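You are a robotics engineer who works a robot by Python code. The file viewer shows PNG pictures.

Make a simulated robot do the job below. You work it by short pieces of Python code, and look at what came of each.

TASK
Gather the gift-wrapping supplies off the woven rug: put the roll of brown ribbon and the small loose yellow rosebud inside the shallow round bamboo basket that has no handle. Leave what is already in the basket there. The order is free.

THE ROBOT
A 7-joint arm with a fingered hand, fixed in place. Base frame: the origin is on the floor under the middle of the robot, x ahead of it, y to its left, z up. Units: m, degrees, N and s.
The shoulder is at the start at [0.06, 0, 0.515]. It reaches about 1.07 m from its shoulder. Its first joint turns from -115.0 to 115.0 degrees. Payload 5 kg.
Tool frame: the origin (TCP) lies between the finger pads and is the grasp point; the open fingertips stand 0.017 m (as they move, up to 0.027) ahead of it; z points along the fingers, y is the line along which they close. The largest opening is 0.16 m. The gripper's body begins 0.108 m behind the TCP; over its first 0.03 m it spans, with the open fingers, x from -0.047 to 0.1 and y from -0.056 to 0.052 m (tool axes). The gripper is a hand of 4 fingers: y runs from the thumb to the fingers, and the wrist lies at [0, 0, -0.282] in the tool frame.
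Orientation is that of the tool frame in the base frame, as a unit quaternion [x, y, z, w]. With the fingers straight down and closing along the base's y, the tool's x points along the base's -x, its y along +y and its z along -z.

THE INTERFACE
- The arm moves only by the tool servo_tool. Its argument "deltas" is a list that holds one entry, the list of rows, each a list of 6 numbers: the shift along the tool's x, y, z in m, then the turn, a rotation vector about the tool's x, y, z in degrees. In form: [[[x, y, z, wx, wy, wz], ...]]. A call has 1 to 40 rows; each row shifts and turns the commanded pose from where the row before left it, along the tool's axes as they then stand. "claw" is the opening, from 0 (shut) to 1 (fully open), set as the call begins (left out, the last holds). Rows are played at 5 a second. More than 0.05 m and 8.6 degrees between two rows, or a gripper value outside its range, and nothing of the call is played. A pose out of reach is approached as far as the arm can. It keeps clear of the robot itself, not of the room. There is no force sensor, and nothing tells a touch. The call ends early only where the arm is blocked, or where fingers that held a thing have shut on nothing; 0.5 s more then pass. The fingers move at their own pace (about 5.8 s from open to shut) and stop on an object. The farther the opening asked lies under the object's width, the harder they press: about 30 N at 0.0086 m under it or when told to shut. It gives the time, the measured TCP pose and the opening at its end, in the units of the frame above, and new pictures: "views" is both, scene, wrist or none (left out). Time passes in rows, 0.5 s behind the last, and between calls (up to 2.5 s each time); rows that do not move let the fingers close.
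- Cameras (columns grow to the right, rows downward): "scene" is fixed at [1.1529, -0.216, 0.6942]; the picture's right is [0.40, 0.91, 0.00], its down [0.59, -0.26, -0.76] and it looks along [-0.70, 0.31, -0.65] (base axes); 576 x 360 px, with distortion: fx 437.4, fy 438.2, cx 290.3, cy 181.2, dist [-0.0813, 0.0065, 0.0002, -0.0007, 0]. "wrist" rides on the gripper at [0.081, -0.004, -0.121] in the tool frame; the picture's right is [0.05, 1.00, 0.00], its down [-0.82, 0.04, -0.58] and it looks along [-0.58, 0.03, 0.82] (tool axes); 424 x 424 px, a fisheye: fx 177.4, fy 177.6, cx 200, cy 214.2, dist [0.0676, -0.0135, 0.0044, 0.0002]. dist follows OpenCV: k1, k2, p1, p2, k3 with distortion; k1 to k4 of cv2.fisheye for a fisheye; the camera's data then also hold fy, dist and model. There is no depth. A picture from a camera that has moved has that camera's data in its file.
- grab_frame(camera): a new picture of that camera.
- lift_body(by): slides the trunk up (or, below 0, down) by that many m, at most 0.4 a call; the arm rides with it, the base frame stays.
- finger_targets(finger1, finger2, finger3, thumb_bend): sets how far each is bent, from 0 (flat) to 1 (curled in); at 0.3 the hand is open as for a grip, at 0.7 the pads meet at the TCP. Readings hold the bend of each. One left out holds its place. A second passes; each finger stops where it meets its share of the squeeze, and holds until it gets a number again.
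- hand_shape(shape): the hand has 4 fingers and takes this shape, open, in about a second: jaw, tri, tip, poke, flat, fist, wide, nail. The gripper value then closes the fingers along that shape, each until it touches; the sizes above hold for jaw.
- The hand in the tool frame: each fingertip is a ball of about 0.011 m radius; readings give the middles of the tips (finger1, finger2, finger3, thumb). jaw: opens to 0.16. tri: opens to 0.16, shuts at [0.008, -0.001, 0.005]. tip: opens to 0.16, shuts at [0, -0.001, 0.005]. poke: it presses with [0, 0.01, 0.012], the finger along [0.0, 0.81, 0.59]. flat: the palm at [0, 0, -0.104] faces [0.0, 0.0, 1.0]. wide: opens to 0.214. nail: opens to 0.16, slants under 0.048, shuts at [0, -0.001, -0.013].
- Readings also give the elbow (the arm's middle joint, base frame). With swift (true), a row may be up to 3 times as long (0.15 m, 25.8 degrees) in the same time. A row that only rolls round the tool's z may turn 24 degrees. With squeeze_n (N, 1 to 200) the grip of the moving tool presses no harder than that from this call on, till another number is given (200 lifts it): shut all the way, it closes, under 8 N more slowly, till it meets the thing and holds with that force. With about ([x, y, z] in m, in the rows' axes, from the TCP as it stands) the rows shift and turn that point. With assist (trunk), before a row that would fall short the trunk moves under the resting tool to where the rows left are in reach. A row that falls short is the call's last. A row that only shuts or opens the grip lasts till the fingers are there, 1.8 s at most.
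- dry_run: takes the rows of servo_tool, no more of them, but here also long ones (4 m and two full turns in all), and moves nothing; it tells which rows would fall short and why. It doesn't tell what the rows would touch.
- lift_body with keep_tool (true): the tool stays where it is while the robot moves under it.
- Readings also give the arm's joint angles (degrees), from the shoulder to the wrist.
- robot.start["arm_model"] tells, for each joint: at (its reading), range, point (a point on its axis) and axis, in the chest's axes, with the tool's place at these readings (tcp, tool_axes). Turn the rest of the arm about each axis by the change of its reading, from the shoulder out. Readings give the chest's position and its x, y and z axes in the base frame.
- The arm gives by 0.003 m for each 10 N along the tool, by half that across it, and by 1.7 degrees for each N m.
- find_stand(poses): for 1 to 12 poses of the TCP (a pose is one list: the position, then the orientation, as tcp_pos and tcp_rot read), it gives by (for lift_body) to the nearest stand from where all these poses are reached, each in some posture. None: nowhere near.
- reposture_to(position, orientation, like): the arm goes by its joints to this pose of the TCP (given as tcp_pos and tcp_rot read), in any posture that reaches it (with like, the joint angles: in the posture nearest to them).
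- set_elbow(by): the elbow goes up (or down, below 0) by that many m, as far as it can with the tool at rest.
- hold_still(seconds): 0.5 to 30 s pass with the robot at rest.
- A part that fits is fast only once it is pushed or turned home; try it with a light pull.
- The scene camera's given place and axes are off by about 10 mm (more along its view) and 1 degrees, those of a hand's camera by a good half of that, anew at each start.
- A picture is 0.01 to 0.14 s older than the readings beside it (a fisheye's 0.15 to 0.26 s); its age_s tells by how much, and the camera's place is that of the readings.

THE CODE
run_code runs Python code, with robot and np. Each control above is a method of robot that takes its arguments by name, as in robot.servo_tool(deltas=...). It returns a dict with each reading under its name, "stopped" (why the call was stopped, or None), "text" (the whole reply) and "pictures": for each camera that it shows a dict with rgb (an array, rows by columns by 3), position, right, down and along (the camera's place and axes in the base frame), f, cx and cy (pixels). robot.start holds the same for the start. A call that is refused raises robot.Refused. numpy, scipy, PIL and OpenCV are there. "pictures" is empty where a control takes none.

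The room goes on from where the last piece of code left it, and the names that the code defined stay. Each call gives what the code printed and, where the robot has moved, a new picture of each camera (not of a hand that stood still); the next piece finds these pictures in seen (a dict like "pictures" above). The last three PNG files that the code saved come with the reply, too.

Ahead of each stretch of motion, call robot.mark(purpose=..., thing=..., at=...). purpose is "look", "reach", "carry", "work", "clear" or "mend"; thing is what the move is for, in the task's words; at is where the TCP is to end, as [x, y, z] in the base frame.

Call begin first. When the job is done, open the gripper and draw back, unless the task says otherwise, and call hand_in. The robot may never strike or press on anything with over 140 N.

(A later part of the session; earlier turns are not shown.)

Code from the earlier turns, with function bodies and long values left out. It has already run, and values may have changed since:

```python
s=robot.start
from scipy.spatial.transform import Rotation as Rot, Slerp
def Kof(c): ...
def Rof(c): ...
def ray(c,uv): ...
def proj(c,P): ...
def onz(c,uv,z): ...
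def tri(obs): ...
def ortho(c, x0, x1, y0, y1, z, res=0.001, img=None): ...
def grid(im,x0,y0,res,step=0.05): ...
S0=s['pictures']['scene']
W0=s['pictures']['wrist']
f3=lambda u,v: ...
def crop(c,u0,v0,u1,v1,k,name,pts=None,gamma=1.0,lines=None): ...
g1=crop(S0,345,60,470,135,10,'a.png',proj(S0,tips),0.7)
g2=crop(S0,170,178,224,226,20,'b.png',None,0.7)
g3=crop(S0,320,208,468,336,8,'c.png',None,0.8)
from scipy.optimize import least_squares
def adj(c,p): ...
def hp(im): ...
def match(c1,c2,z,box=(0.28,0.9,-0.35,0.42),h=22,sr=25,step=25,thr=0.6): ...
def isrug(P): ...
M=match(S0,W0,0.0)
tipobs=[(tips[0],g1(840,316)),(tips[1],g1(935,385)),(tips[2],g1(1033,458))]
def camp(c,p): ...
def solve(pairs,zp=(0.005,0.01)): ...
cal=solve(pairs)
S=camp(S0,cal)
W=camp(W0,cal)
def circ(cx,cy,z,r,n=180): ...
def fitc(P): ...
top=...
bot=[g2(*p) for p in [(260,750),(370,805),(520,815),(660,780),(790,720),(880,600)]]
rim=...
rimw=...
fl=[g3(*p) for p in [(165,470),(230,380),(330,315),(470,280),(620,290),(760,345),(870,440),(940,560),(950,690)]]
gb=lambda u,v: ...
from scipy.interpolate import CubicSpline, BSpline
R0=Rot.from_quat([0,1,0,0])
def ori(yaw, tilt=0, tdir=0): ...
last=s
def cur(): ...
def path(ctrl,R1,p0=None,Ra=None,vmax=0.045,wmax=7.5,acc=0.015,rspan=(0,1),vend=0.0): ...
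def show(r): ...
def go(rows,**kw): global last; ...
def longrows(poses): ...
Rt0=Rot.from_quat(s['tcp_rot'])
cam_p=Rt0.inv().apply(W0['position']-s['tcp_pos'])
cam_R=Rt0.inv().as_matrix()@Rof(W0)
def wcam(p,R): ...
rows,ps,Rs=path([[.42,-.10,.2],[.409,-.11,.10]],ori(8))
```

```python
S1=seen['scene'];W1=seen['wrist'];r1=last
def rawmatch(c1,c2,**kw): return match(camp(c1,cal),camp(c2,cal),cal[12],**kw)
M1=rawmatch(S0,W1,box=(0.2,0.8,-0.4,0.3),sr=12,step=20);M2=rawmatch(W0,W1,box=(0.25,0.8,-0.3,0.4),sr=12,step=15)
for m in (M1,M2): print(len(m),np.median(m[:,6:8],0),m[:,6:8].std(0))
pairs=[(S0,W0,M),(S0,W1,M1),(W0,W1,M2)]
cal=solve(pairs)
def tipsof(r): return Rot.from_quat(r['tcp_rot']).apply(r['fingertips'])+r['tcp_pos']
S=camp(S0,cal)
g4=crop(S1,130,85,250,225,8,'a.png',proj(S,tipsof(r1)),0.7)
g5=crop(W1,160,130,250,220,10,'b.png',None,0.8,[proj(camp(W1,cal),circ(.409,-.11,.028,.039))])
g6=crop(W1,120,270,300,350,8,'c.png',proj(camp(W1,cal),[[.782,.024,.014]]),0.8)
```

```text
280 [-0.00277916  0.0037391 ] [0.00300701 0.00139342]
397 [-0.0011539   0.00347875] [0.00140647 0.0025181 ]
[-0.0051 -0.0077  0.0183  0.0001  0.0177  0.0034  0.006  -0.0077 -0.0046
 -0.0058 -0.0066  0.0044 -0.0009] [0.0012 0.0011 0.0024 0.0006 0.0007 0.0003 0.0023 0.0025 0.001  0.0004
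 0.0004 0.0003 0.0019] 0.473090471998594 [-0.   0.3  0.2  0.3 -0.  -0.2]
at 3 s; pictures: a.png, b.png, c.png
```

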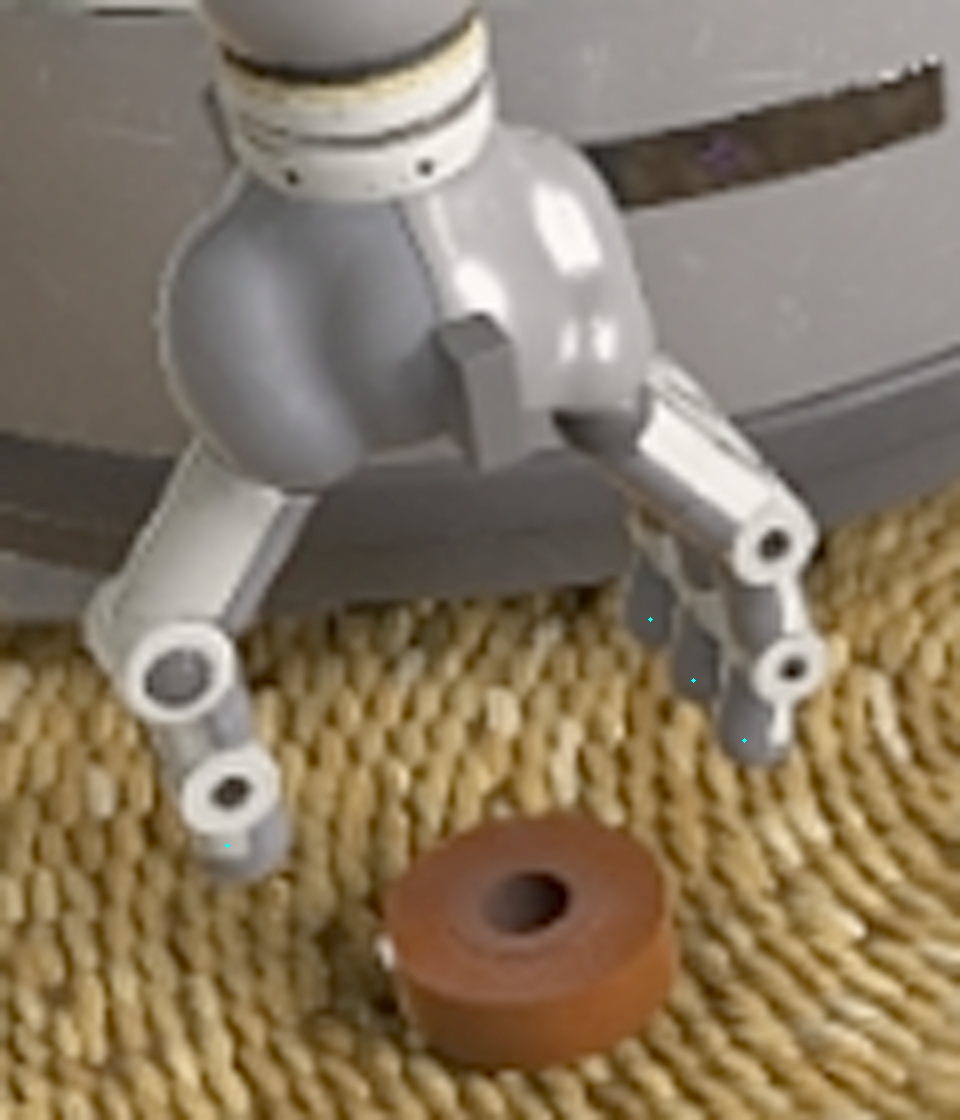

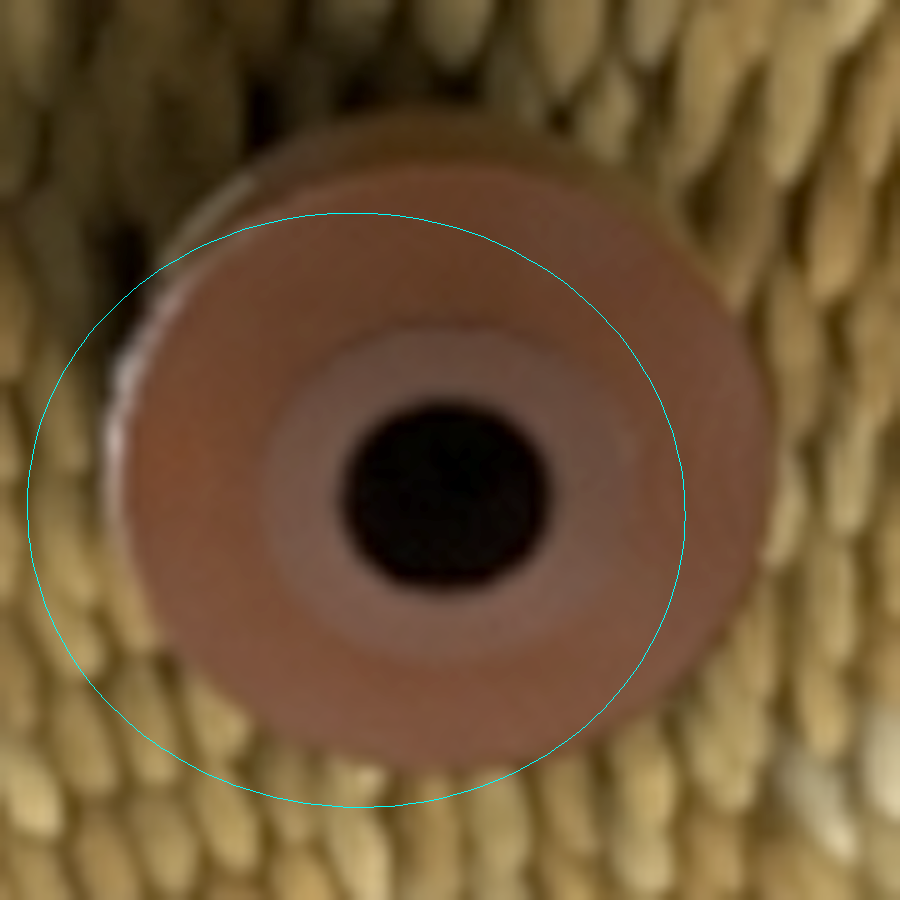

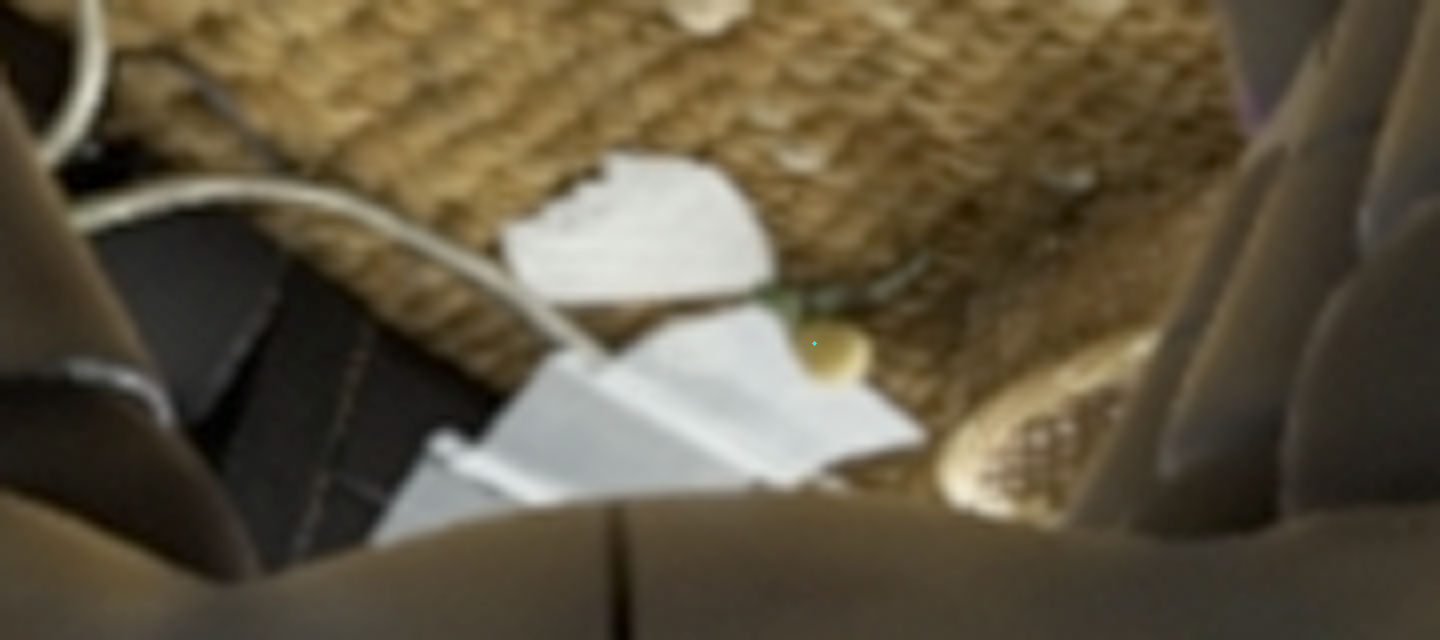

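```python
def ballline(c,P,r=.011):
    d=P-c['position'];d/=np.linalg.norm(d);u=np.cross(d,[0.3,0.5,.8]);u/=np.linalg.norm(u);v=np.cross(d,u);t=np.linspace(0,2*np.pi,40)
    return proj(c,P+r*(np.outer(np.cos(t),u)+np.outer(np.sin(t),v)))
g7=crop(W1,240,155,340,270,9,'a.png',proj(W1,tipsof(r1)),0.6,[ballline(W1,P) for P in tipsof(r1)])
g8=crop(W1,80,175,160,255,10,'b.png',proj(W1,tipsof(r1)),0.6,[ballline(W1,P) for P in tipsof(r1)])
Rt=Rot.from_quat(r1['tcp_rot']);print(Rt.inv().apply(W1['position']-r1['tcp_pos']),cam_p, Rot.from_matrix(cam_R.T@Rt.inv().as_matrix()@Rof(W1)).as_rotvec(degrees=True))
```

```text
[ 0.08320372 -0.0031135  -0.12063481] [ 0.08234244 -0.0042     -0.12113556] [ 0.17721943 -0.08922419  0.00835626]
at 3 s; pictures: a.png, b.png
```

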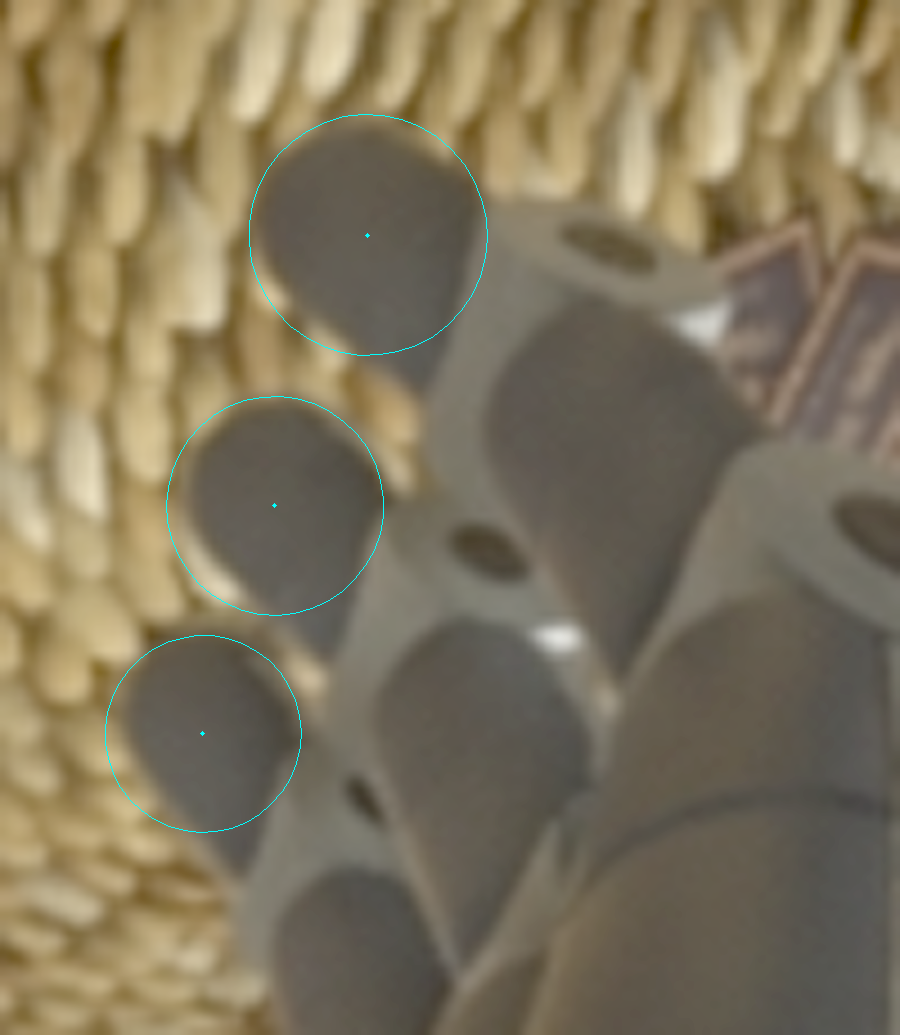

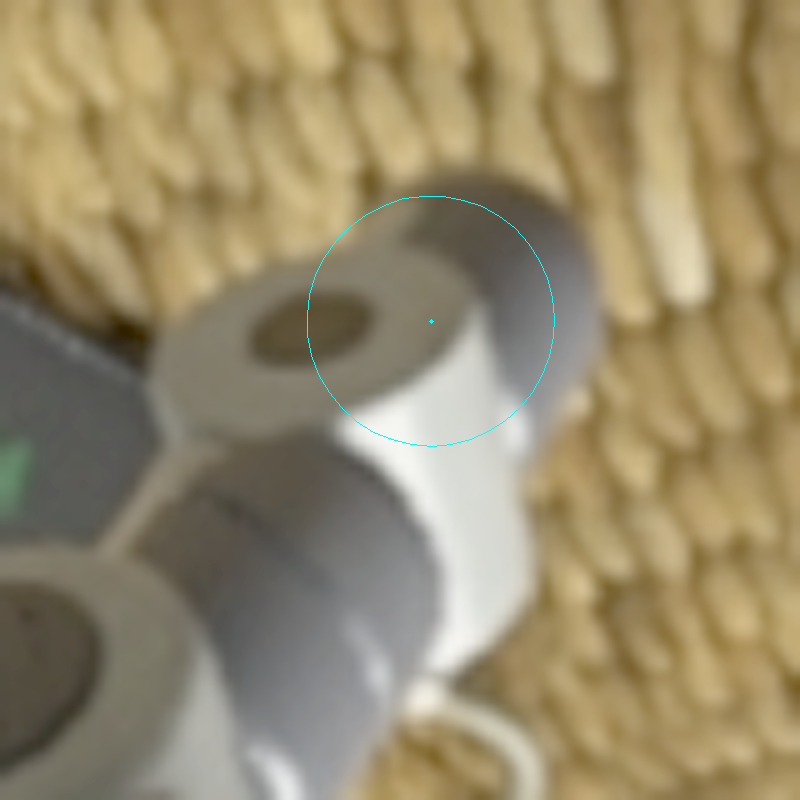

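```python
W0['id']=0;W1['id']=1
t1=tipsof(r1)
tobs=[(S0,P,uv) for P,uv in tipobs]+[(S0,t1[0],g4(660,610)),(S0,t1[2],g4(752,735)),(S0,t1[3],g4(240,838)),
 (W1,t1[0],g7(362,232)),(W1,t1[1],g7(282,500)),(W1,t1[2],g7(208,728)),(W1,t1[3],g8(455,315))]
NV=8
def camp(c,p):
    if c['model']!='fisheye': return adj(c,p[:6])
    i=c.get('id')
    return adj(c,p[6:12]+(p[13+6*i:19+6*i] if i is not None else 0))
def solve(pairs,p0,zp=(0.004,0.006)):
    def res(p):
        r=[p[:3]/[.007,.007,.012],p[3:6]/np.radians(.7),p[6:9]/[.004,.004,.006],p[9:12]/np.radians(.45),[(p[12]-zp[0])/zp[1]],p[13:]/np.tile([.0008]*3+[np.radians(.2)]*3,NV)]
        for c1,c2,M in pairs:
            a=camp(c1,p);b=camp(c2,p)
            e=(proj(b,onz(a,M[:,:2],p[12]))-M[:,2:4]).ravel()/0.4
            r.append(0.6*np.sign(e)*np.sqrt(np.log1p(e*e)))
        for c,P,uv in tobs: r.append((proj(camp(c,p),P)[0]-uv)/(1.5 if c['model']=='fisheye' else 1.0))
        return np.concatenate(r)
    o=least_squares(res,p0,x_scale=0.01)
    cov=np.linalg.inv(o.jac.T@o.jac)
    print(np.round(o.x[:13],4),np.round(np.sqrt(np.diag(cov))[:13],4),np.median(np.abs(o.fun[13+6*NV:])),np.round(o.fun[-2*len(tobs):],1))
    return o.x
cal=solve(pairs,np.r_[cal[:13],np.zeros(6*NV)])
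S=camp(S0,cal);Wc=camp(W1,cal)
P,e=tri([(S,g2(515,395)),(Wc,g5(446,495))]);print(P,e)
print(fitc(onz(S,top,P[2])),fitc(onz(Wc,[g5(*p) for p in [(110,450),(200,250),(440,163),(680,250),(780,450),(690,680),(440,775),(200,675)]],P[2])))
print(fitc(onz(S,bot,cal[12])))
```

```text
[-0.0036 -0.0054  0.0099 -0.0002  0.0143  0.0011 -0.0006 -0.     -0.0039
 -0.003  -0.0037  0.0027  0.0025] [0.002  0.001  0.0017 0.0008 0.0019 0.0014 0.0009 0.0009 0.001  0.0024
 0.0027 0.0029 0.0009] 0.2902957105290973 [-0.2  0.1 -0.2  0.1 -0.5 -0.4  0.3  0.   0.4 -0.6  0.4 -0.8  0.   0.2
 -0.7 -0.  -0.4 -0.3  0.4  0. ]
[ 0.40812019 -0.10592525  0.03427114] [array([ 0.1, -0. ]), array([-0.2, -0.1])]
(array([ 0.4095, -0.107 ,  0.0389]), np.float64(0.0005)) (array([ 0.4079, -0.1058,  0.0388]), np.float64(0.0004))
(array([ 0.4011, -0.106 ,  0.0405]), np.float64(0.0004))
at 3 s; pictures: none, as the robot has not moved
```

```python
robot.mark(purpose='reach',thing='roll of brown ribbon',at=[0.408,-0.106,0.027])
rows,ps,Rs=path([[.408,-.106,.06],[.408,-.106,.027]],ori(8),vmax=.025,acc=.008)
print(len(rows));r=go(rows)
if not r['stopped']:
    r=go([[0]*6],claw=0,squeeze_n=14)
```

```text
6
stopped None
time 5.0
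tcp_pos [0.4052, -0.1082, 0.0297]
tcp_rot [-0.072, 0.997, -0.002, 0.0]
finger_gap 0.1077
shape jaw
bend [0.43, 0.43, 0.43, 0.44]
fingertips [[0.0306, 0.0655, 0.0065], [0.0004, 0.0645, 0.0069], [-0.0303, 0.065, 0.0069], [-0.0001, -0.067, 0.0039]]
joint angles [16.3, 56.2, -0.5, 126.9, -1.7, -3.6, -111.4]
elbow [0.3883, -0.0986, 0.697]
trunk travel left (down, up) [-0.124, 0.866]
stopped None
time 8.9
tcp_pos [0.4051, -0.1081, 0.0295]
tcp_rot [-0.072, 0.997, -0.002, 0.0]
finger_gap 0.0653
shape jaw
bend [0.6, 0.53, 0.57, 0.5]
fingertips [[0.0306, 0.03, 0.0058], [-0.0003, 0.0447, 0.0059], [-0.0298, 0.0359, 0.006], [0.0007, -0.0517, 0.0041]]
joint angles [16.4, 56.2, -0.5, 126.9, -1.7, -3.7, -111.4]
elbow [0.3903, -0.0978, 0.6973]
trunk travel left (down, up) [-0.124, 0.866]
at 9 s; pictures: scene, wrist
```

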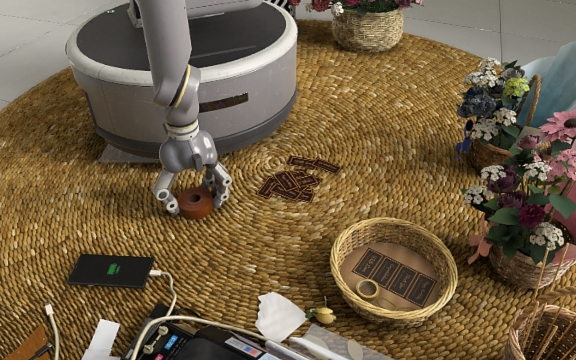

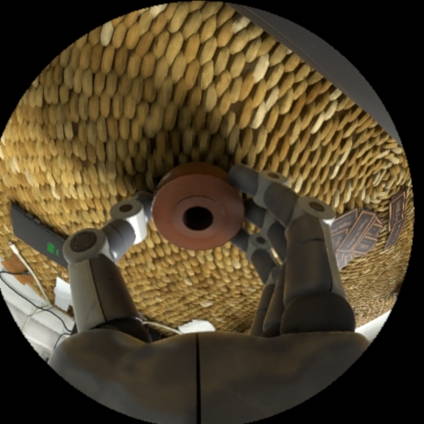

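```python
S2=seen['scene'];W2=seen['wrist'];r2=last;W2['id']=2
M3=rawmatch(W1,W2,box=(0.2,0.7,-0.35,0.15),sr=8,step=15);M4=rawmatch(S0,W2,box=(0.2,0.7,-0.35,0.15),sr=8,step=20)
for m in (M3,M4): print(len(m),np.median(m[:,6:8],0),m[:,6:8].std(0))
pairs+= [(W1,W2,M3),(S0,W2,M4)]
cal=solve(pairs,cal)
S=camp(S0,cal);Wa=camp(W0,cal);Wb=camp(W1,cal);Wc=camp(W2,cal)
for z in (.06,.065,.07): print(z,fitc(onz(S,rim,z)),fitc(onz(Wa,rimw,z)))
for z in (.008,.012,.016): print('floor',z,fitc(onz(S,fl,z)))
print('sheet',[tri([(S,g3(*a)),(Wa,f3(*b))]) for a,b in [((938,582),(529,705)),((820,803),(478,733)),((251,506),(380,620))]])
for n,a,b in [('bud',(680,445),(833,353)),('leaf',(545,440),(780,300)),('stem',(680,290),(928,260)),('sheetcorner',(583,512),(755,305)),('paper',(260,255),(700,160)),('paper2',(120,520),(503,232)),('rod',(395,625),(565,352)),('rod2',(215,665),(440,440))]:
    print(n,*tri([(S,gb(*a)),(Wb,g6(*b))]))
g9=crop(W2,130,140,290,280,7,'a.png',None,0.7)
g10=crop(S2,140,120,250,230,9,'b.png',proj(S,tipsof(r2)),0.7)
```

```text
367 [ 0.00047299 -0.00031824] [0.00137218 0.00116057]
149 [ 5.13995171e-04 -9.15646553e-05] [0.00164255 0.00108367]
[-0.0044 -0.0054  0.0102 -0.0001  0.015   0.001  -0.0003 -0.0002 -0.0034
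 -0.0028 -0.0042  0.0015  0.0025] [0.0018 0.0009 0.0016 0.0006 0.0017 0.0013 0.0008 0.0008 0.0009 0.002
 0.0023 0.0025 0.0008] 0.2778444455553587 [-0.1  0.1 -0.1  0.1 -0.4 -0.4  0.3  0.   0.4 -0.6  0.3 -0.8  0.   0.2
 -0.7 -0.1 -0.4 -0.3  0.4  0. ]
0.06 (array([0.7571, 0.1744, 0.1172]), np.float64(0.0008)) (array([0.7612, 0.1702, 0.1208]), np.float64(0.0018))
0.065 (array([0.7601, 0.1713, 0.1163]), np.float64(0.0008)) (array([0.7565, 0.1723, 0.1189]), np.float64(0.0017))
0.07 (array([0.7631, 0.1682, 0.1153]), np.float64(0.0008)) (array([0.7519, 0.1743, 0.1169]), np.float64(0.0017))
floor 0.008 (array([0.757 , 0.1756, 0.0952]), np.float64(0.0012))
floor 0.012 (array([0.7593, 0.1733, 0.0947]), np.float64(0.0012))
floor 0.016 (array([0.7615, 0.171 , 0.0941]), np.float64(0.0012))
sheet [(array([0.80000357, 0.25090547, 0.01393941]), [array([-1.9,  0.3]), array([1.1, 0.8])]), (array([0.83855778, 0.19418854, 0.01138335]), [array([ 1., -0.]), array([-0.5, -0.3])]), (array([0.71061252, 0.11914297, 0.00990671]), [array([0.8, 0.2]), array([-0.5, -0.3])])]
bud [0.78151809 0.02297473 0.0219639 ] [array([ 0.9, -0.8]), array([-0.7, -0.3])]
leaf [ 7.62612140e-01 -1.60119159e-04  1.17717754e-02] [array([ 0.9, -0.7]), array([-0.7, -0.3])]
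stem [0.73779152 0.04555772 0.00734111] [array([ 0.2, -0.1]), array([-0.1, -0.1])]
sheetcorner [ 0.78023928 -0.00158266  0.0065608 ] [array([-0.2,  0.1]), array([0.2, 0. ])]
paper [ 0.68781849 -0.0403519   0.00508414] [array([-0.5,  0.3]), array([0.5, 0.1])]
paper2 [ 0.74044365 -0.09383773  0.00698443] [array([ 0.4, -0.2]), array([-0.3, -0.1])]
rod [ 0.79723741 -0.059529    0.02298753] [array([-2.8,  1.6]), array([1.9, 0.6])]
rod2 [ 0.80652165 -0.100835    0.05492841] [array([-1.8,  0.9]), array([1.1, 0.3])]
at 9 s; pictures: a.png, b.png
```

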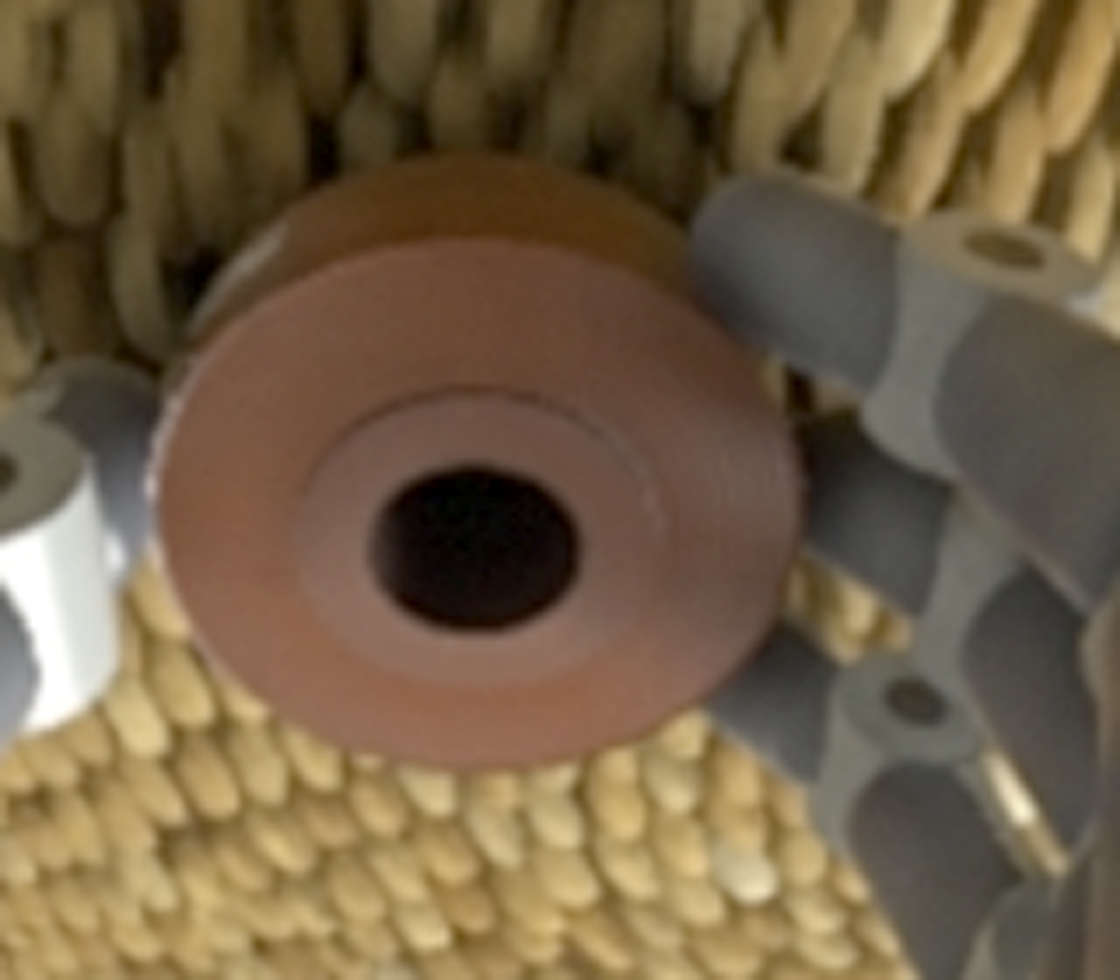

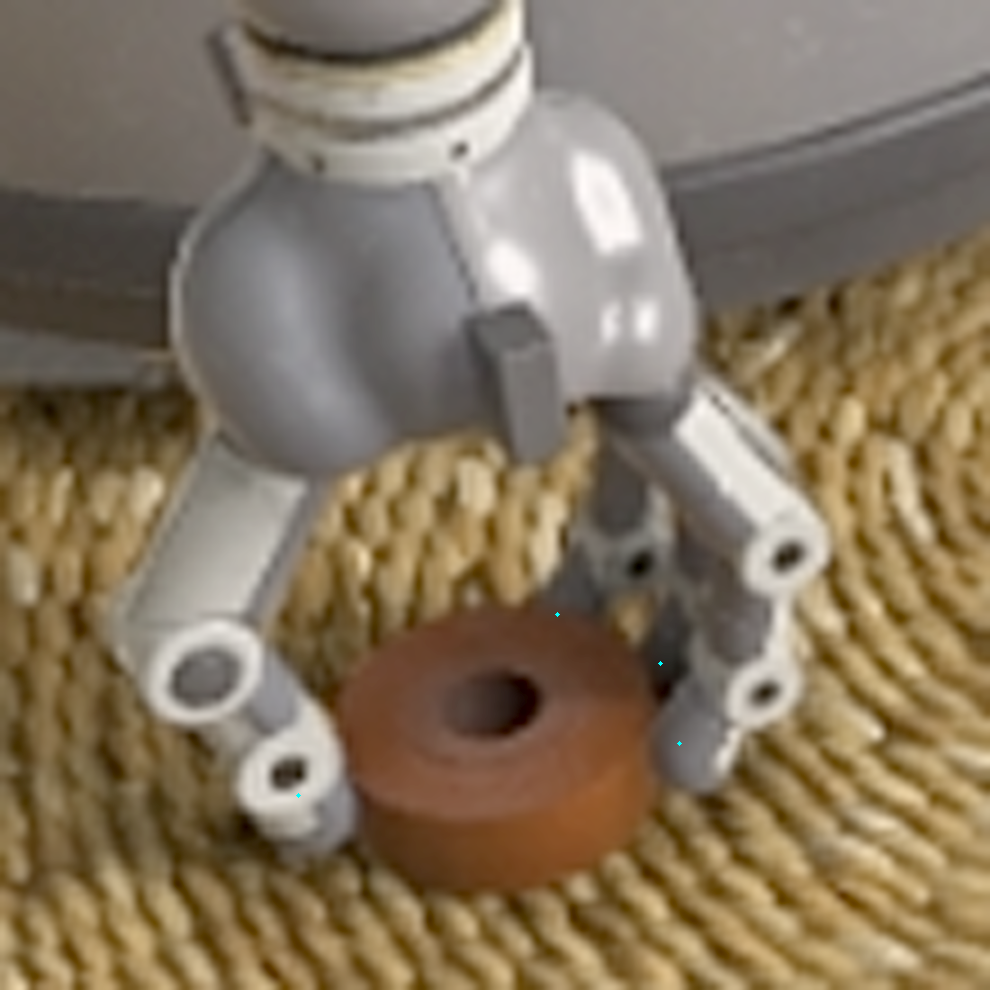

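```python
def ontoolx(c,r,uv,x):
    R=Rot.from_quat(r['tcp_rot']);o=R.inv().apply(c['position']-r['tcp_pos']);d=R.inv().apply(ray(c,uv));return np.round(o+d*(x-o[0])/d[0],4)
for r,g,pts in [(s,g1,[(1070,207),(1076,372),(372,284),(261,483)]),(r1,g4,[(773,545),(792,668),(176,673),(231,792)]),(r2,g10,[(788,556),(763,692),(203,675),(288,773)])]:
    print(r['fingertips'][2],r['fingertips'][3],[ontoolx(S,r,g(*p),x) for p,x in zip(pts,(-.042,-.041,-.017,-.014))])
print(ontoolx(Wb,r1,g7(610,248),.041),ontoolx(Wb,r1,g8(310,328),.014),ontoolx(Wb,r1,(340,215),.042),ontoolx(Wb,r1,(77,243),.017))
print(ontoolx(Wc,r2,g9(1003,247),.041),ontoolx(Wc,r2,(317,206),.042))
print(tri([(camp(S2,cal),g10(492,705)),(Wc,g9(475,547))]))
```

```text
[-0.0304, 0.0897, 0.0069] [-0.0003, -0.0917, 0.0038] [array([-0.042 ,  0.0706, -0.0578]), array([-0.041 ,  0.085 , -0.0185]), array([-0.017 , -0.0718, -0.0582]), array([-0.014 , -0.0879, -0.0187])]
[-0.0303, 0.065, 0.0069] [-0.0001, -0.067, 0.0039] [array([-0.042 ,  0.0713, -0.0594]), array([-0.041 ,  0.0731, -0.018 ]), array([-0.017 , -0.0764, -0.064 ]), array([-0.014, -0.07 , -0.021])]
[-0.0298, 0.0359, 0.006] [0.0007, -0.0517, 0.0041] [array([-0.042 ,  0.065 , -0.0505]), array([-0.041 ,  0.0551, -0.0106]), array([-0.017 , -0.0709, -0.058 ]), array([-0.014 , -0.0562, -0.0174])]
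[ 0.041   0.0767 -0.0155] [ 0.014  -0.0681 -0.0197] [ 0.042   0.0747 -0.0584] [ 0.017  -0.0717 -0.0619]
[ 0.041   0.0494 -0.0117] [ 0.042   0.061  -0.0515]
(array([ 0.40876162, -0.10850812,  0.0338993 ]), [array([ 0.1, -0. ]), array([-0.3, -0.1])])
at 9 s; pictures: none, as the robot has not moved
```

```python
def handpts(yf,yt):
    yf=np.broadcast_to(yf,3);P=[];Rr=[]
    Y=[.011,.03,.036,.065,.09]
    for x,y in zip((.03,0,-.03),yf):
        J=np.array([[x,y,.006],[x,np.interp(y,Y,[.033,.0495,.055,.075,.086]),np.interp(y,Y,[-.008,-.011,-.011,-.017,-.0185])],[x,np.interp(y,Y,[.052,.061,.065,.073,.071]),np.interp(y,Y,[-.044,-.05,-.051,-.059,-.058])],[x,.03,-.105]])
        rr=[.011,.012,.013,.014]
        for i in range(3):
            for t in (0,.25,.5,.75): P.append(J[i]*(1-t)+J[i+1]*t);Rr.append(rr[i]*(1-t)+rr[i+1]*t)
    Y=[.013,.03,.052,.067,.092]
    J=np.array([[0,-yt,.004],[0,-np.interp(yt,Y,[.026,.04,.056,.069,.088]),-.018],[0,-np.interp(yt,Y,[.054,.062,.071,.074,.072]),np.interp(yt,Y,[-.046,-.052,-.058,-.062,-.058])],[0,-.03,-.11]]);rr=[.013,.014,.018,.018]
    for i in range(3):
        for t in (0,.25,.5,.75): P.append(J[i]*(1-t)+J[i+1]*t);Rr.append(rr[i]*(1-t)+rr[i+1]*t)
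    return np.array(P),np.array(Rr)
BC=np.array([.759,.173]);ZF=.011
def d_basket(P):
    r=np.linalg.norm(P[:,:2]-BC,axis=1);q=np.c_[r,P[:,2]];a=np.array([.098,.005]);b=np.array([.108,.062])
    t=np.clip((q-a)@(b-a)/((b-a)@(b-a)),0,1)
    return np.minimum(np.linalg.norm(q-a-np.outer(t,b-a),axis=1)-.003,np.linalg.norm(q-[.1095,.062],axis=1)-.008)
def d_cyl(P,c,r,zt):
    a=np.linalg.norm(P[:,:2]-c,axis=1)-r;b=P[:,2]-zt
    return np.where((a>0)|(b>0),np.hypot(np.maximum(a,0),np.maximum(b,0)),np.maximum(a,b))
TAPE=np.array([.765,.119])
Hroll=handpts(.055,.057);Hbud=[handpts(.033,.035),handpts([.011,.025,.011],.027)]
def clr_roll(c,yaw):
    R=ori(yaw);p=np.r_[c,.036]-R.apply([-.0035,-.001,0]);P=R.apply(Hroll[0])+p
    return min((d_basket(P)-Hroll[1]).min(),(d_cyl(P,TAPE,.023,.026)-Hroll[1]).min(),np.linalg.norm(c-TAPE)-.062)
Rg=ori(-103);pg=np.array([.781,.023,.026])
budP=Rg.inv().apply(np.array([[.781,.023,.02],[.788,.036,.02],[.763,0,.012],[.738,.046,.008],[.75,.025,.008]])-pg);budR=np.array([.016,.008,.008,.002,.002])
def clr_bud(b,yaw,tilt,tdir,c):
    R=ori(yaw,tilt,tdir);p=np.r_[b,ZF+.019]-R.apply(budP[0])
    P=R.apply(np.r_[Hbud[0][0],Hbud[1][0],budP])+p;rr=np.r_[Hbud[0][1],Hbud[1][1],budR]
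    return min((np.minimum.reduce([d_basket(P),d_cyl(P,TAPE,.023,.026),d_cyl(P,c,.039,.04)])-rr).min(),(P[:-5,2]-rr[:-5]-ZF).min()+.006)
from scipy.optimize import differential_evolution as de
for rng in [(-130,-70),(-70,-10),(-190,-130),(-10,40)]:
    f=lambda x:-min(clr_roll(x[:2],x[2]),clr_bud(x[3:5],x[5],np.hypot(x[6],x[7]),np.degrees(np.arctan2(x[7],x[6])),x[:2]))
    o=de(f,[(.72,.8),(.16,.22),(-150,30),(.68,.84),(.1,.25),rng,(-20,20),(-20,20)],seed=1,maxiter=120,popsize=12,tol=1e-3,polish=False)
    print(np.round(o.x,3),round(-o.fun,4))
```

```text
[   0.756    0.21  -110.296    0.736    0.144 -129.813    6.89   -18.973] 0.0002
[  0.726   0.178 -30.818   0.791   0.198 -10.417  19.894  14.404] 0.0028
[   0.728    0.175  -26.796    0.804    0.202 -157.071   19.916    4.13 ] 0.0045
[  0.728   0.175 -26.342   0.811   0.155  -7.377  19.892   0.973] 0.0046
at 9 s; pictures: none, as the robot has not moved
```

```python
def tippts(y,yt):
    P,Rr=handpts(y,yt);keep=np.abs(P[:,0])<.01;P=list(P[keep]);Rr=list(Rr[keep])
    for x in (.03,-.03):
        for t in np.linspace(0,1,10): P.append([x,.03+.094*t,-.105+.084*t]);Rr.append(.012)
    return np.array(P),np.array(Rr)
Hjaw=Hbud;Hbud=[tippts(.033,.035),tippts(.025,.027)]
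for c,yaws in [((.738,.181),(-20,-30,-40,-50,-60)),((.742,.188),(-40,-50,-60,-70,-80)),((.752,.195),(-80,-90,-100,-110))]:
    c=np.array(c);print(c,[round(clr_roll(c,y),4) for y in yaws])
    for rng in [(-170,-90),(-90,0)]:
        f=lambda x:-clr_bud(x[:2],x[2],np.hypot(x[3],x[4]),np.degrees(np.arctan2(x[4],x[3])),c)
        o=de(f,[(.68,.84),(.1,.25),rng,(-20,20),(-20,20)],seed=1,maxiter=80,popsize=12,tol=1e-3,polish=False)
        print('  ',np.round(o.x,3),round(-o.fun,4))
for yaw in (-30,-45,-60):
    print(yaw,proj(wcam([.738,.181,.115],ori(yaw)),[[.782,.024,.02],[.9,-.035,.03],[.765,.119,.02]]).round())
```

```text
[0.738 0.181] [np.float64(-0.0003), np.float64(0.0029), np.float64(0.0056), np.float64(0.0056), np.float64(0.0056)]
   [   0.818    0.171 -166.783    8.942  -10.493] 0.0065
   [ 0.807  0.185 -2.769 -5.687  9.731] 0.0082
[0.742 0.188] [np.float64(-0.0006), np.float64(0.0026), np.float64(0.0061), np.float64(0.0085), np.float64(0.0062)]
   [ 8.19000e-01  1.68000e-01 -1.69871e+02  1.03820e+01 -1.11110e+01] 0.0062
   [ 0.81   0.181 -7.234 -1.355 10.403] 0.0078
[0.752 0.195] [np.float64(0.002), np.float64(0.0056), np.float64(0.0085), np.float64(0.0061)]
   [ 8.22000e-01  1.66000e-01 -1.69981e+02  1.79900e+01 -1.16650e+01] 0.0051
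   [  0.816   0.172 -15.661   6.794  10.115] 0.0069
-30 [[129. 233.]
 [145. 282.]
 [170. 203.]]
-45 [[150. 245.]
 [176. 289.]
 [181. 209.]]
-60 [[173. 252.]
 [208. 290.]
 [192. 212.]]
at 9 s; pictures: none, as the robot has not moved
```

```python
def clr_bud(b,yaw,tilt,tdir,c,h=.022,full=False):
    R=ori(yaw,tilt,tdir);p=np.r_[b,ZF+h]-R.apply(budP[0])
    P=R.apply(np.r_[Hbud[0][0],Hbud[1][0],budP])+p;rr=np.r_[Hbud[0][1],Hbud[1][1],budR]
    v=[(d_basket(P)-rr).min(),(d_cyl(P,TAPE,.023,.026)-rr).min(),(d_cyl(P,c,.039,.04)-rr).min(),(P[:-5,2]-rr[:-5]-ZF).min()+.010]
    return np.round(v,4) if full else min(v)
for c in [(.738,.181),(.741,.184),(.745,.188)]:
    c=np.array(c);print(c,[round(clr_roll(c,y),4) for y in (-45,-55,-65,-75)])
    for rng in [(-165,-90),(-90,0)]:
        f=lambda x:-clr_bud(x[:2],x[2],np.hypot(x[3],x[4]),np.degrees(np.arctan2(x[4],x[3])),c)
        o=de(f,[(.68,.84),(.1,.25),rng,(-22,22),(-22,22)],seed=1,maxiter=80,popsize=12,tol=1e-3,polish=False);x=o.x
        print('  ',np.round(o.x,3),clr_bud(x[:2],x[2],np.hypot(x[3],x[4]),np.degrees(np.arctan2(x[4],x[3])),c,full=True))
rows,ps,Rs=path([[.405,-.108,.10],[.50,-.03,.14],[.68,.13,.135],[.738,.182,.115]],ori(-58),vmax=.04,acc=.008,rspan=(.1,1))
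print(len(rows),np.round(ps,3));print(robot.dry_run(deltas=[rows])['text'])
```

```text
[0.738 0.181] [np.float64(0.0056), np.float64(0.0056), np.float64(0.0052), np.float64(0.0036)]
   [   0.818    0.17  -164.919   21.863  -12.684] [0.0102 0.0298 0.0102 0.0102]
   [ 0.81   0.185 -5.053 10.319 14.314] [0.0118 0.0118 0.0118 0.0118]
[0.741 0.184] [np.float64(0.005), np.float64(0.0073), np.float64(0.0073), np.float64(0.0064)]
   [   0.819    0.169 -164.952   21.971  -13.997] [0.0094 0.0295 0.0094 0.0095]
   [ 0.812  0.185 -7.032 15.161 14.59 ] [0.0111 0.0111 0.0111 0.0111]
[0.745 0.188] [np.float64(0.0006), np.float64(0.0035), np.float64(0.0067), np.float64(0.0098)]
   [   0.821    0.168 -164.988   21.995  -15.653] [0.0085 0.0291 0.0085 0.0085]
   [ 0.814  0.186 -9.281 21.963 14.307] [0.0097 0.0098 0.0098 0.0104]
18 [[ 0.405 -0.108  0.03 ]
 [ 0.405 -0.108  0.034]
 [ 0.406 -0.107  0.046]
 [ 0.409 -0.105  0.065]
 [ 0.418 -0.097  0.089]
 [ 0.438 -0.081  0.112]
 [ 0.465 -0.058  0.125]
 [ 0.494 -0.034  0.132]
 [ 0.523 -0.009  0.136]
 [ 0.552  0.016  0.137]
 [ 0.581  0.042  0.138]
 [ 0.609  0.067  0.137]
 [ 0.638  0.093  0.135]
 [ 0.667  0.118  0.131]
 [ 0.692  0.141  0.127]
 [ 0.712  0.158  0.123]
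 [ 0.726  0.171  0.119]
 [ 0.735  0.179  0.116]
 [ 0.738  0.182  0.115]]
every row is in reach
fingertips at the last pose, as now bent (base frame): [[0.75, 0.225, 0.106], [0.778, 0.207, 0.105], [0.787, 0.177, 0.105], [0.696, 0.156, 0.108]]
at 9 s; pictures: scene, wrist
```

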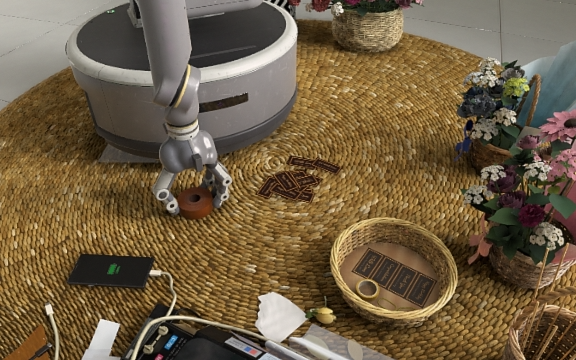

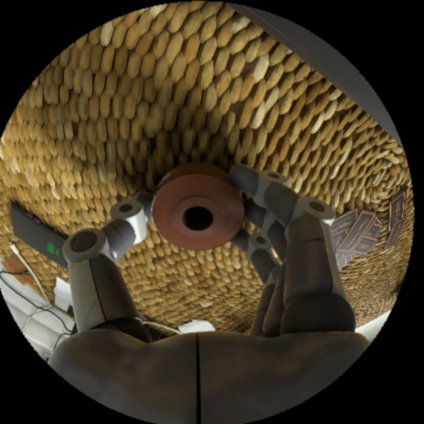

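```python
robot.mark(purpose='carry',thing='roll of brown ribbon',at=[0.739,0.187,0.036])
rows,ps,Rs=path([[.405,-.108,.10],[.50,-.03,.145],[.715,.166,.145],[.739,.187,.105]],ori(-58),vmax=.04,acc=.008,rspan=(.1,.95))
r=go(rows)
```

```text
stopped None
time 12.9
tcp_pos [0.7418, 0.1885, 0.1013]
tcp_rot [0.485, 0.874, -0.002, -0.001]
finger_gap 0.0653
shape jaw
bend [0.6, 0.53, 0.57, 0.5]
fingertips [[0.0306, 0.03, 0.0058], [-0.0003, 0.0447, 0.0059], [-0.0298, 0.0359, 0.006], [0.0007, -0.0517, 0.0041]]
joint angles [-26.7, 74.4, -23.4, 57.5, 11.5, 62.2, -46.7]
elbow [0.4099, 0.1559, 0.5831]
trunk travel left (down, up) [-0.124, 0.866]
at 13 s; pictures: scene, wrist
```

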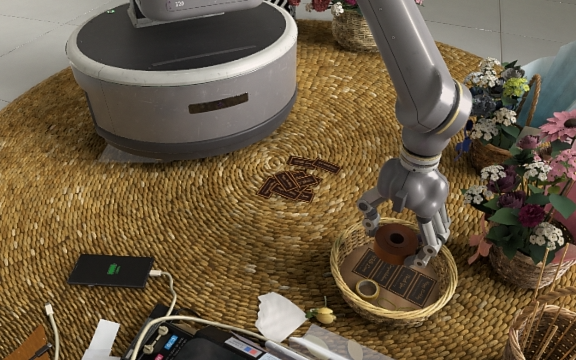

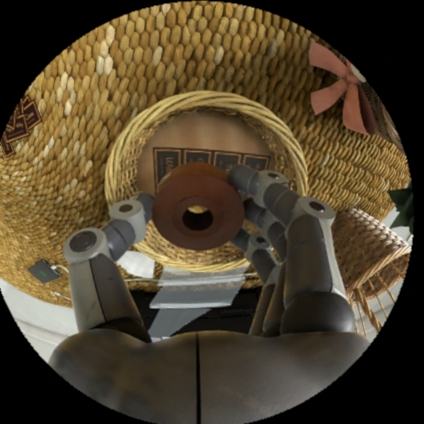

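```python
S3=seen['scene'];W3=seen['wrist'];r3=last;W3['id']=3
M5=rawmatch(S0,W3,box=(0.35,0.95,-0.15,0.5),sr=8,step=20);M6=rawmatch(W0,W3,box=(0.35,0.95,-0.15,0.5),sr=8,step=20)
for m in (M5,M6): print(len(m),np.median(m[:,6:8],0),m[:,6:8].std(0))
pairs+= [(S0,W3,M5),(W0,W3,M6)]
cal=solve(pairs,cal)
S=camp(S0,cal);Wd=camp(W3,cal)
g11=crop(W3,95,80,320,335,5,'a.png',proj(Wd,[[.781,.023,.02]]),0.75,[proj(Wd,circ(.759,.173,.063,.117)),proj(Wd,circ(.759,.173,.011,.095))])
g12=crop(S3,320,170,470,335,7,'b.png',proj(S,tipsof(r3)),0.75,[proj(S,circ(.759,.173,.063,.117)),proj(S,circ(.759,.173,.011,.095))])
```

```text
129 [ 0.00188681 -0.00048738] [0.00098885 0.00178351]
155 [ 0.00127754 -0.0002642 ] [0.00129735 0.0013038 ]
[-0.0056 -0.0052  0.0105  0.0004  0.0158  0.002  -0.0003 -0.0004 -0.0043
 -0.0037 -0.0057  0.003   0.0029] [0.0015 0.0009 0.0014 0.0006 0.0015 0.0011 0.0007 0.0008 0.0009 0.0018
 0.002  0.0022 0.0008] 0.2653846212726305 [ 0.   0.1  0.   0.  -0.2 -0.4  0.4  0.2  0.7 -0.4  0.5 -0.5 -0.1  0.4
 -0.8  0.1 -0.4 -0.2  0.6  0.3]
at 13 s; pictures: a.png, b.png
```

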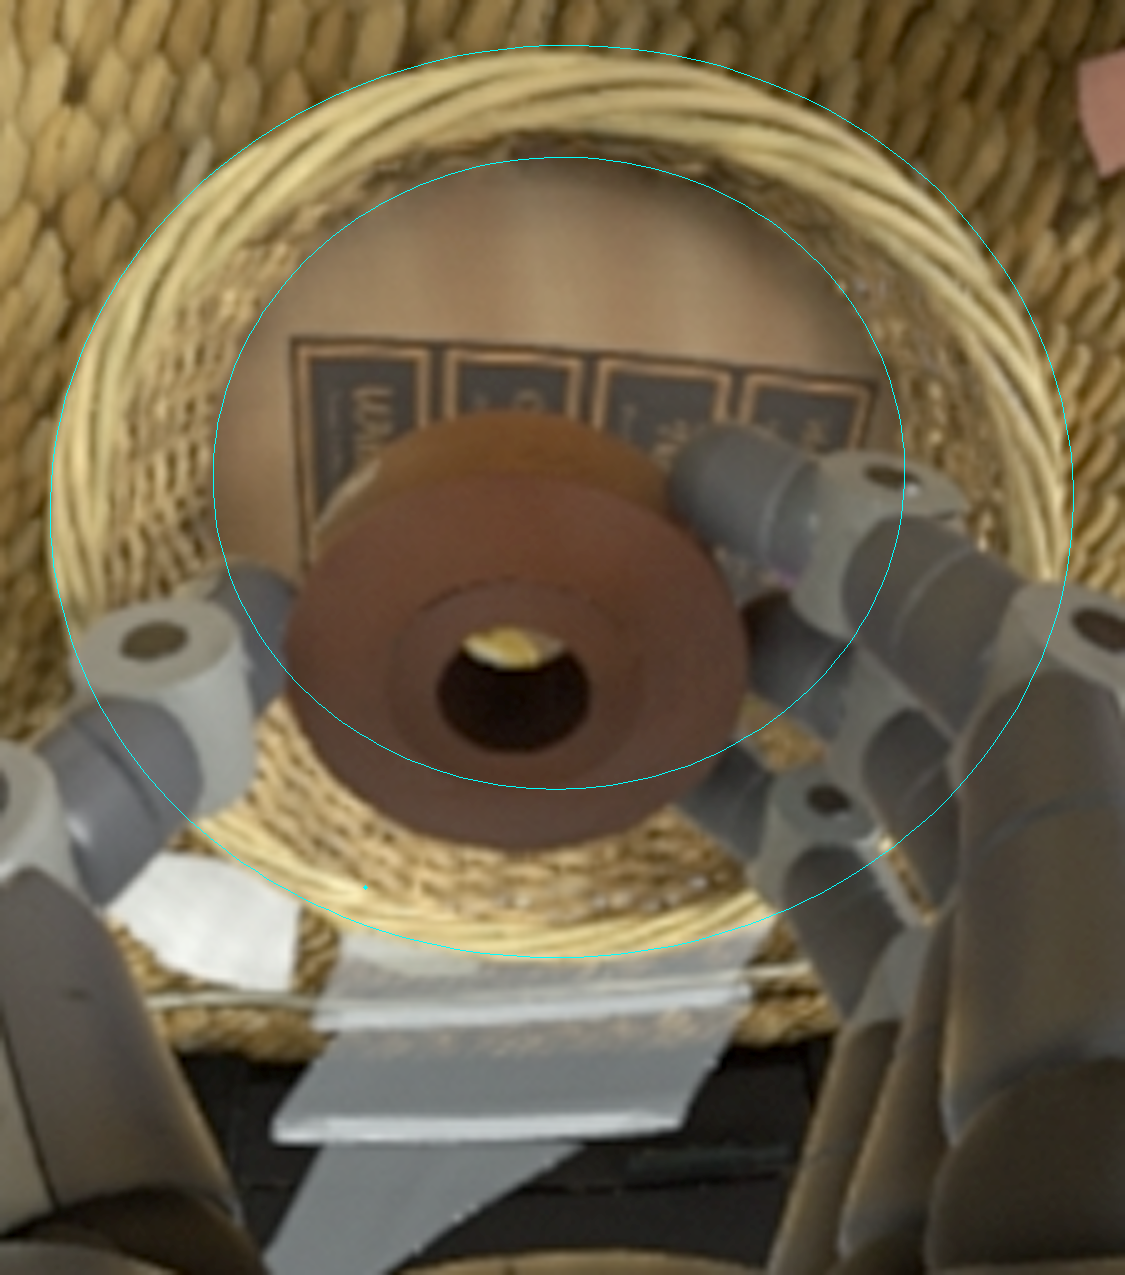

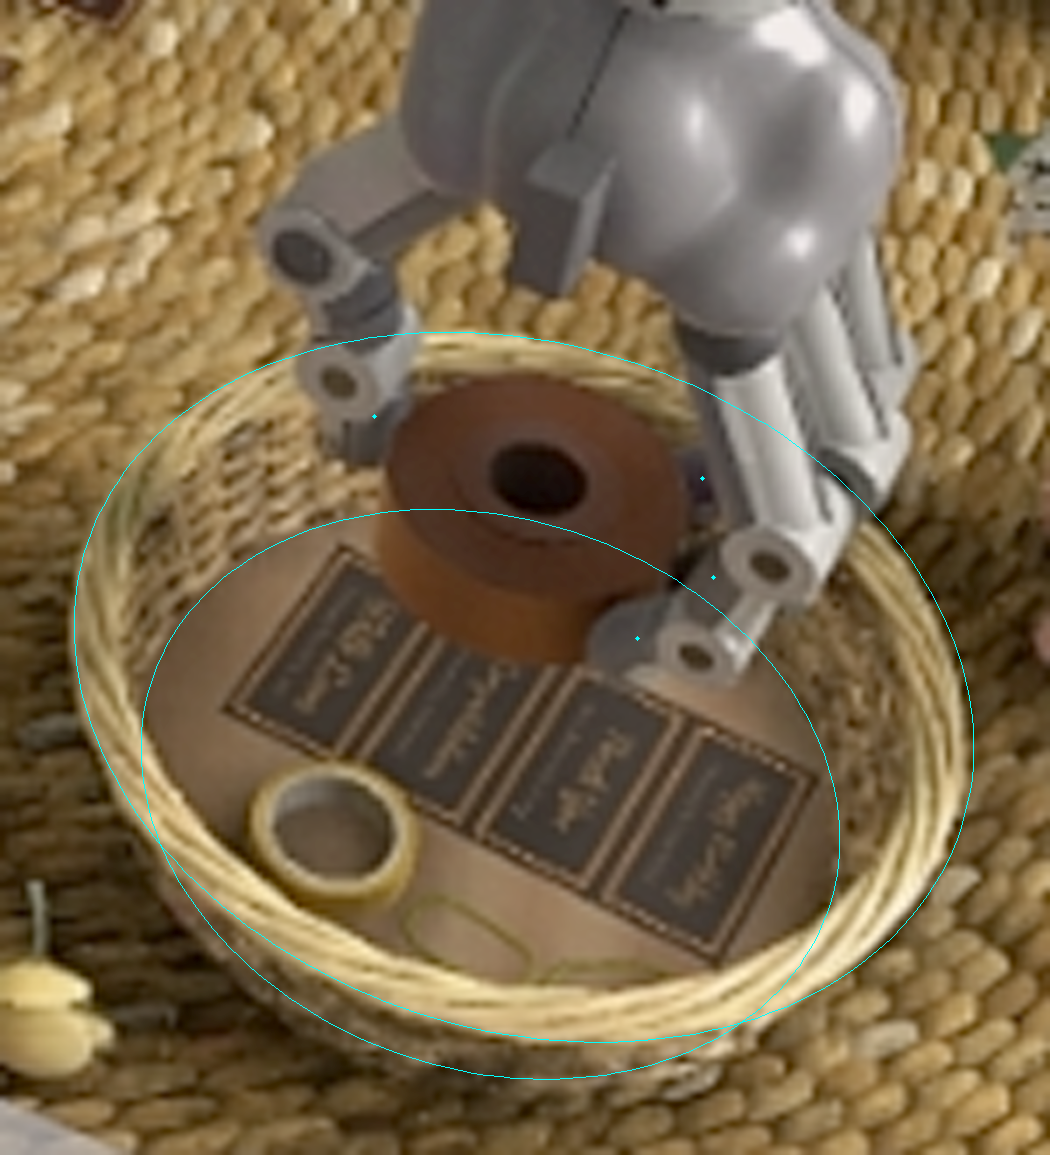

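```python
print(tri([(S,g3(390,316)),(Wd,g11(290,337))]),tri([(S,g3(938,582)),(Wd,g11(880,381))]))
P,e=tri([(S,g12(539,479)),(Wd,g11(514,688))]);print(P,e,cur()[1].inv().apply(P-cur()[0]))
Wb=camp(W1,cal)
print('rod',tri([(S,gb(395,625)),(Wb,g6(565,352)),(Wd,g11(315,1020))]))
print('rod2',tri([(S,gb(215,665)),(Wb,g6(440,440)),(Wd,g11(275,1132))]))
print(onz(Wd,g11(750,990),.02),onz(Wd,g11(680,1118),.06))
for z in (.06,.065): print(z,fitc(onz(S,rim,z)),fitc(onz(Wd,[g11(*p) for p in [(53,500),(110,290),(300,115),(560,50),(800,105),(990,275),(1068,520),(720,933),(550,957),(380,928),(220,850)]],z)))
# roll height from the scene picture
Sx=camp(S0,cal)
print(fitc(onz(Sx,[g12(*p) for p in [(386,470),(440,392),(530,372),(640,410),(688,490),(640,580),(540,596),(430,550)]],P[2])))
for h in (.025,.028,.031): print(h,np.linalg.norm(onz(Sx,[g12(*p) for p in [(378,560),(420,618),(480,653),(540,665)]],P[2]-h)[:,:2]-P[:2],axis=1))
```

```text
(array([0.67324971, 0.17952024, 0.01233276]), [array([0., 0.]), array([-0.1, -0.1])]) (array([0.80003482, 0.2553648 , 0.01220572]), [array([0.1, 0. ]), array([-0.2, -0. ])])
[0.74067846 0.18231051 0.10677024] [array([-0.3, -0.1]), array([ 0.7, -0.2])] [-0.00465966 -0.00425111 -0.0054504 ]
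rod (array([ 0.79888346, -0.060622  ,  0.02481272]), [array([-2.4,  2.3]), array([1.7, 1.4]), array([-0.7, -1. ])])
rod2 (array([ 0.8067052 , -0.10253165,  0.05818013]), [array([-2.2,  0.5]), array([0.7, 1.4]), array([ 0.3, -1.6])])
[0.94149182 0.05375412 0.02      ] [0.9367002  0.00923324 0.06      ]
0.06 (array([0.7567, 0.1737, 0.1172]), np.float64(0.0008)) (array([0.7597, 0.1704, 0.1185]), np.float64(0.0007))
0.065 (array([0.7597, 0.1706, 0.1163]), np.float64(0.0008)) (array([0.7576, 0.173 , 0.1149]), np.float64(0.0007))
(array([0.7416, 0.1823, 0.0389]), np.float64(0.0008))
0.025 [0.0391665  0.03977679 0.04053667 0.040767  ]
0.028 [0.03808216 0.03759068 0.03796642 0.03832148]
0.031 [0.03716124 0.03546206 0.03539754 0.03589587]
at 13 s; pictures: none, as the robot has not moved
```

```python
robot.mark(purpose='carry',thing='roll of brown ribbon',at=[0.740,0.187,0.034])
rows,ps,Rs=path([[.740,.187,.07],[.740,.187,.034]],ori(-58),vmax=.02,acc=.005)
r=go(rows)
```

```text
stopped None
time 14.6
tcp_pos [0.7394, 0.1856, 0.0335]
tcp_rot [0.485, 0.874, 0.001, -0.001]
finger_gap 0.0653
shape jaw
bend [0.6, 0.53, 0.57, 0.5]
fingertips [[0.0306, 0.03, 0.0058], [-0.0003, 0.0447, 0.0059], [-0.0298, 0.0359, 0.006], [0.0007, -0.0517, 0.0041]]
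joint angles [-25.1, 81.6, -21.5, 52.7, 13.0, 58.3, -45.1]
elbow [0.4187, 0.1502, 0.5327]
trunk travel left (down, up) [-0.124, 0.866]
at 15 s; pictures: scene, wrist
```

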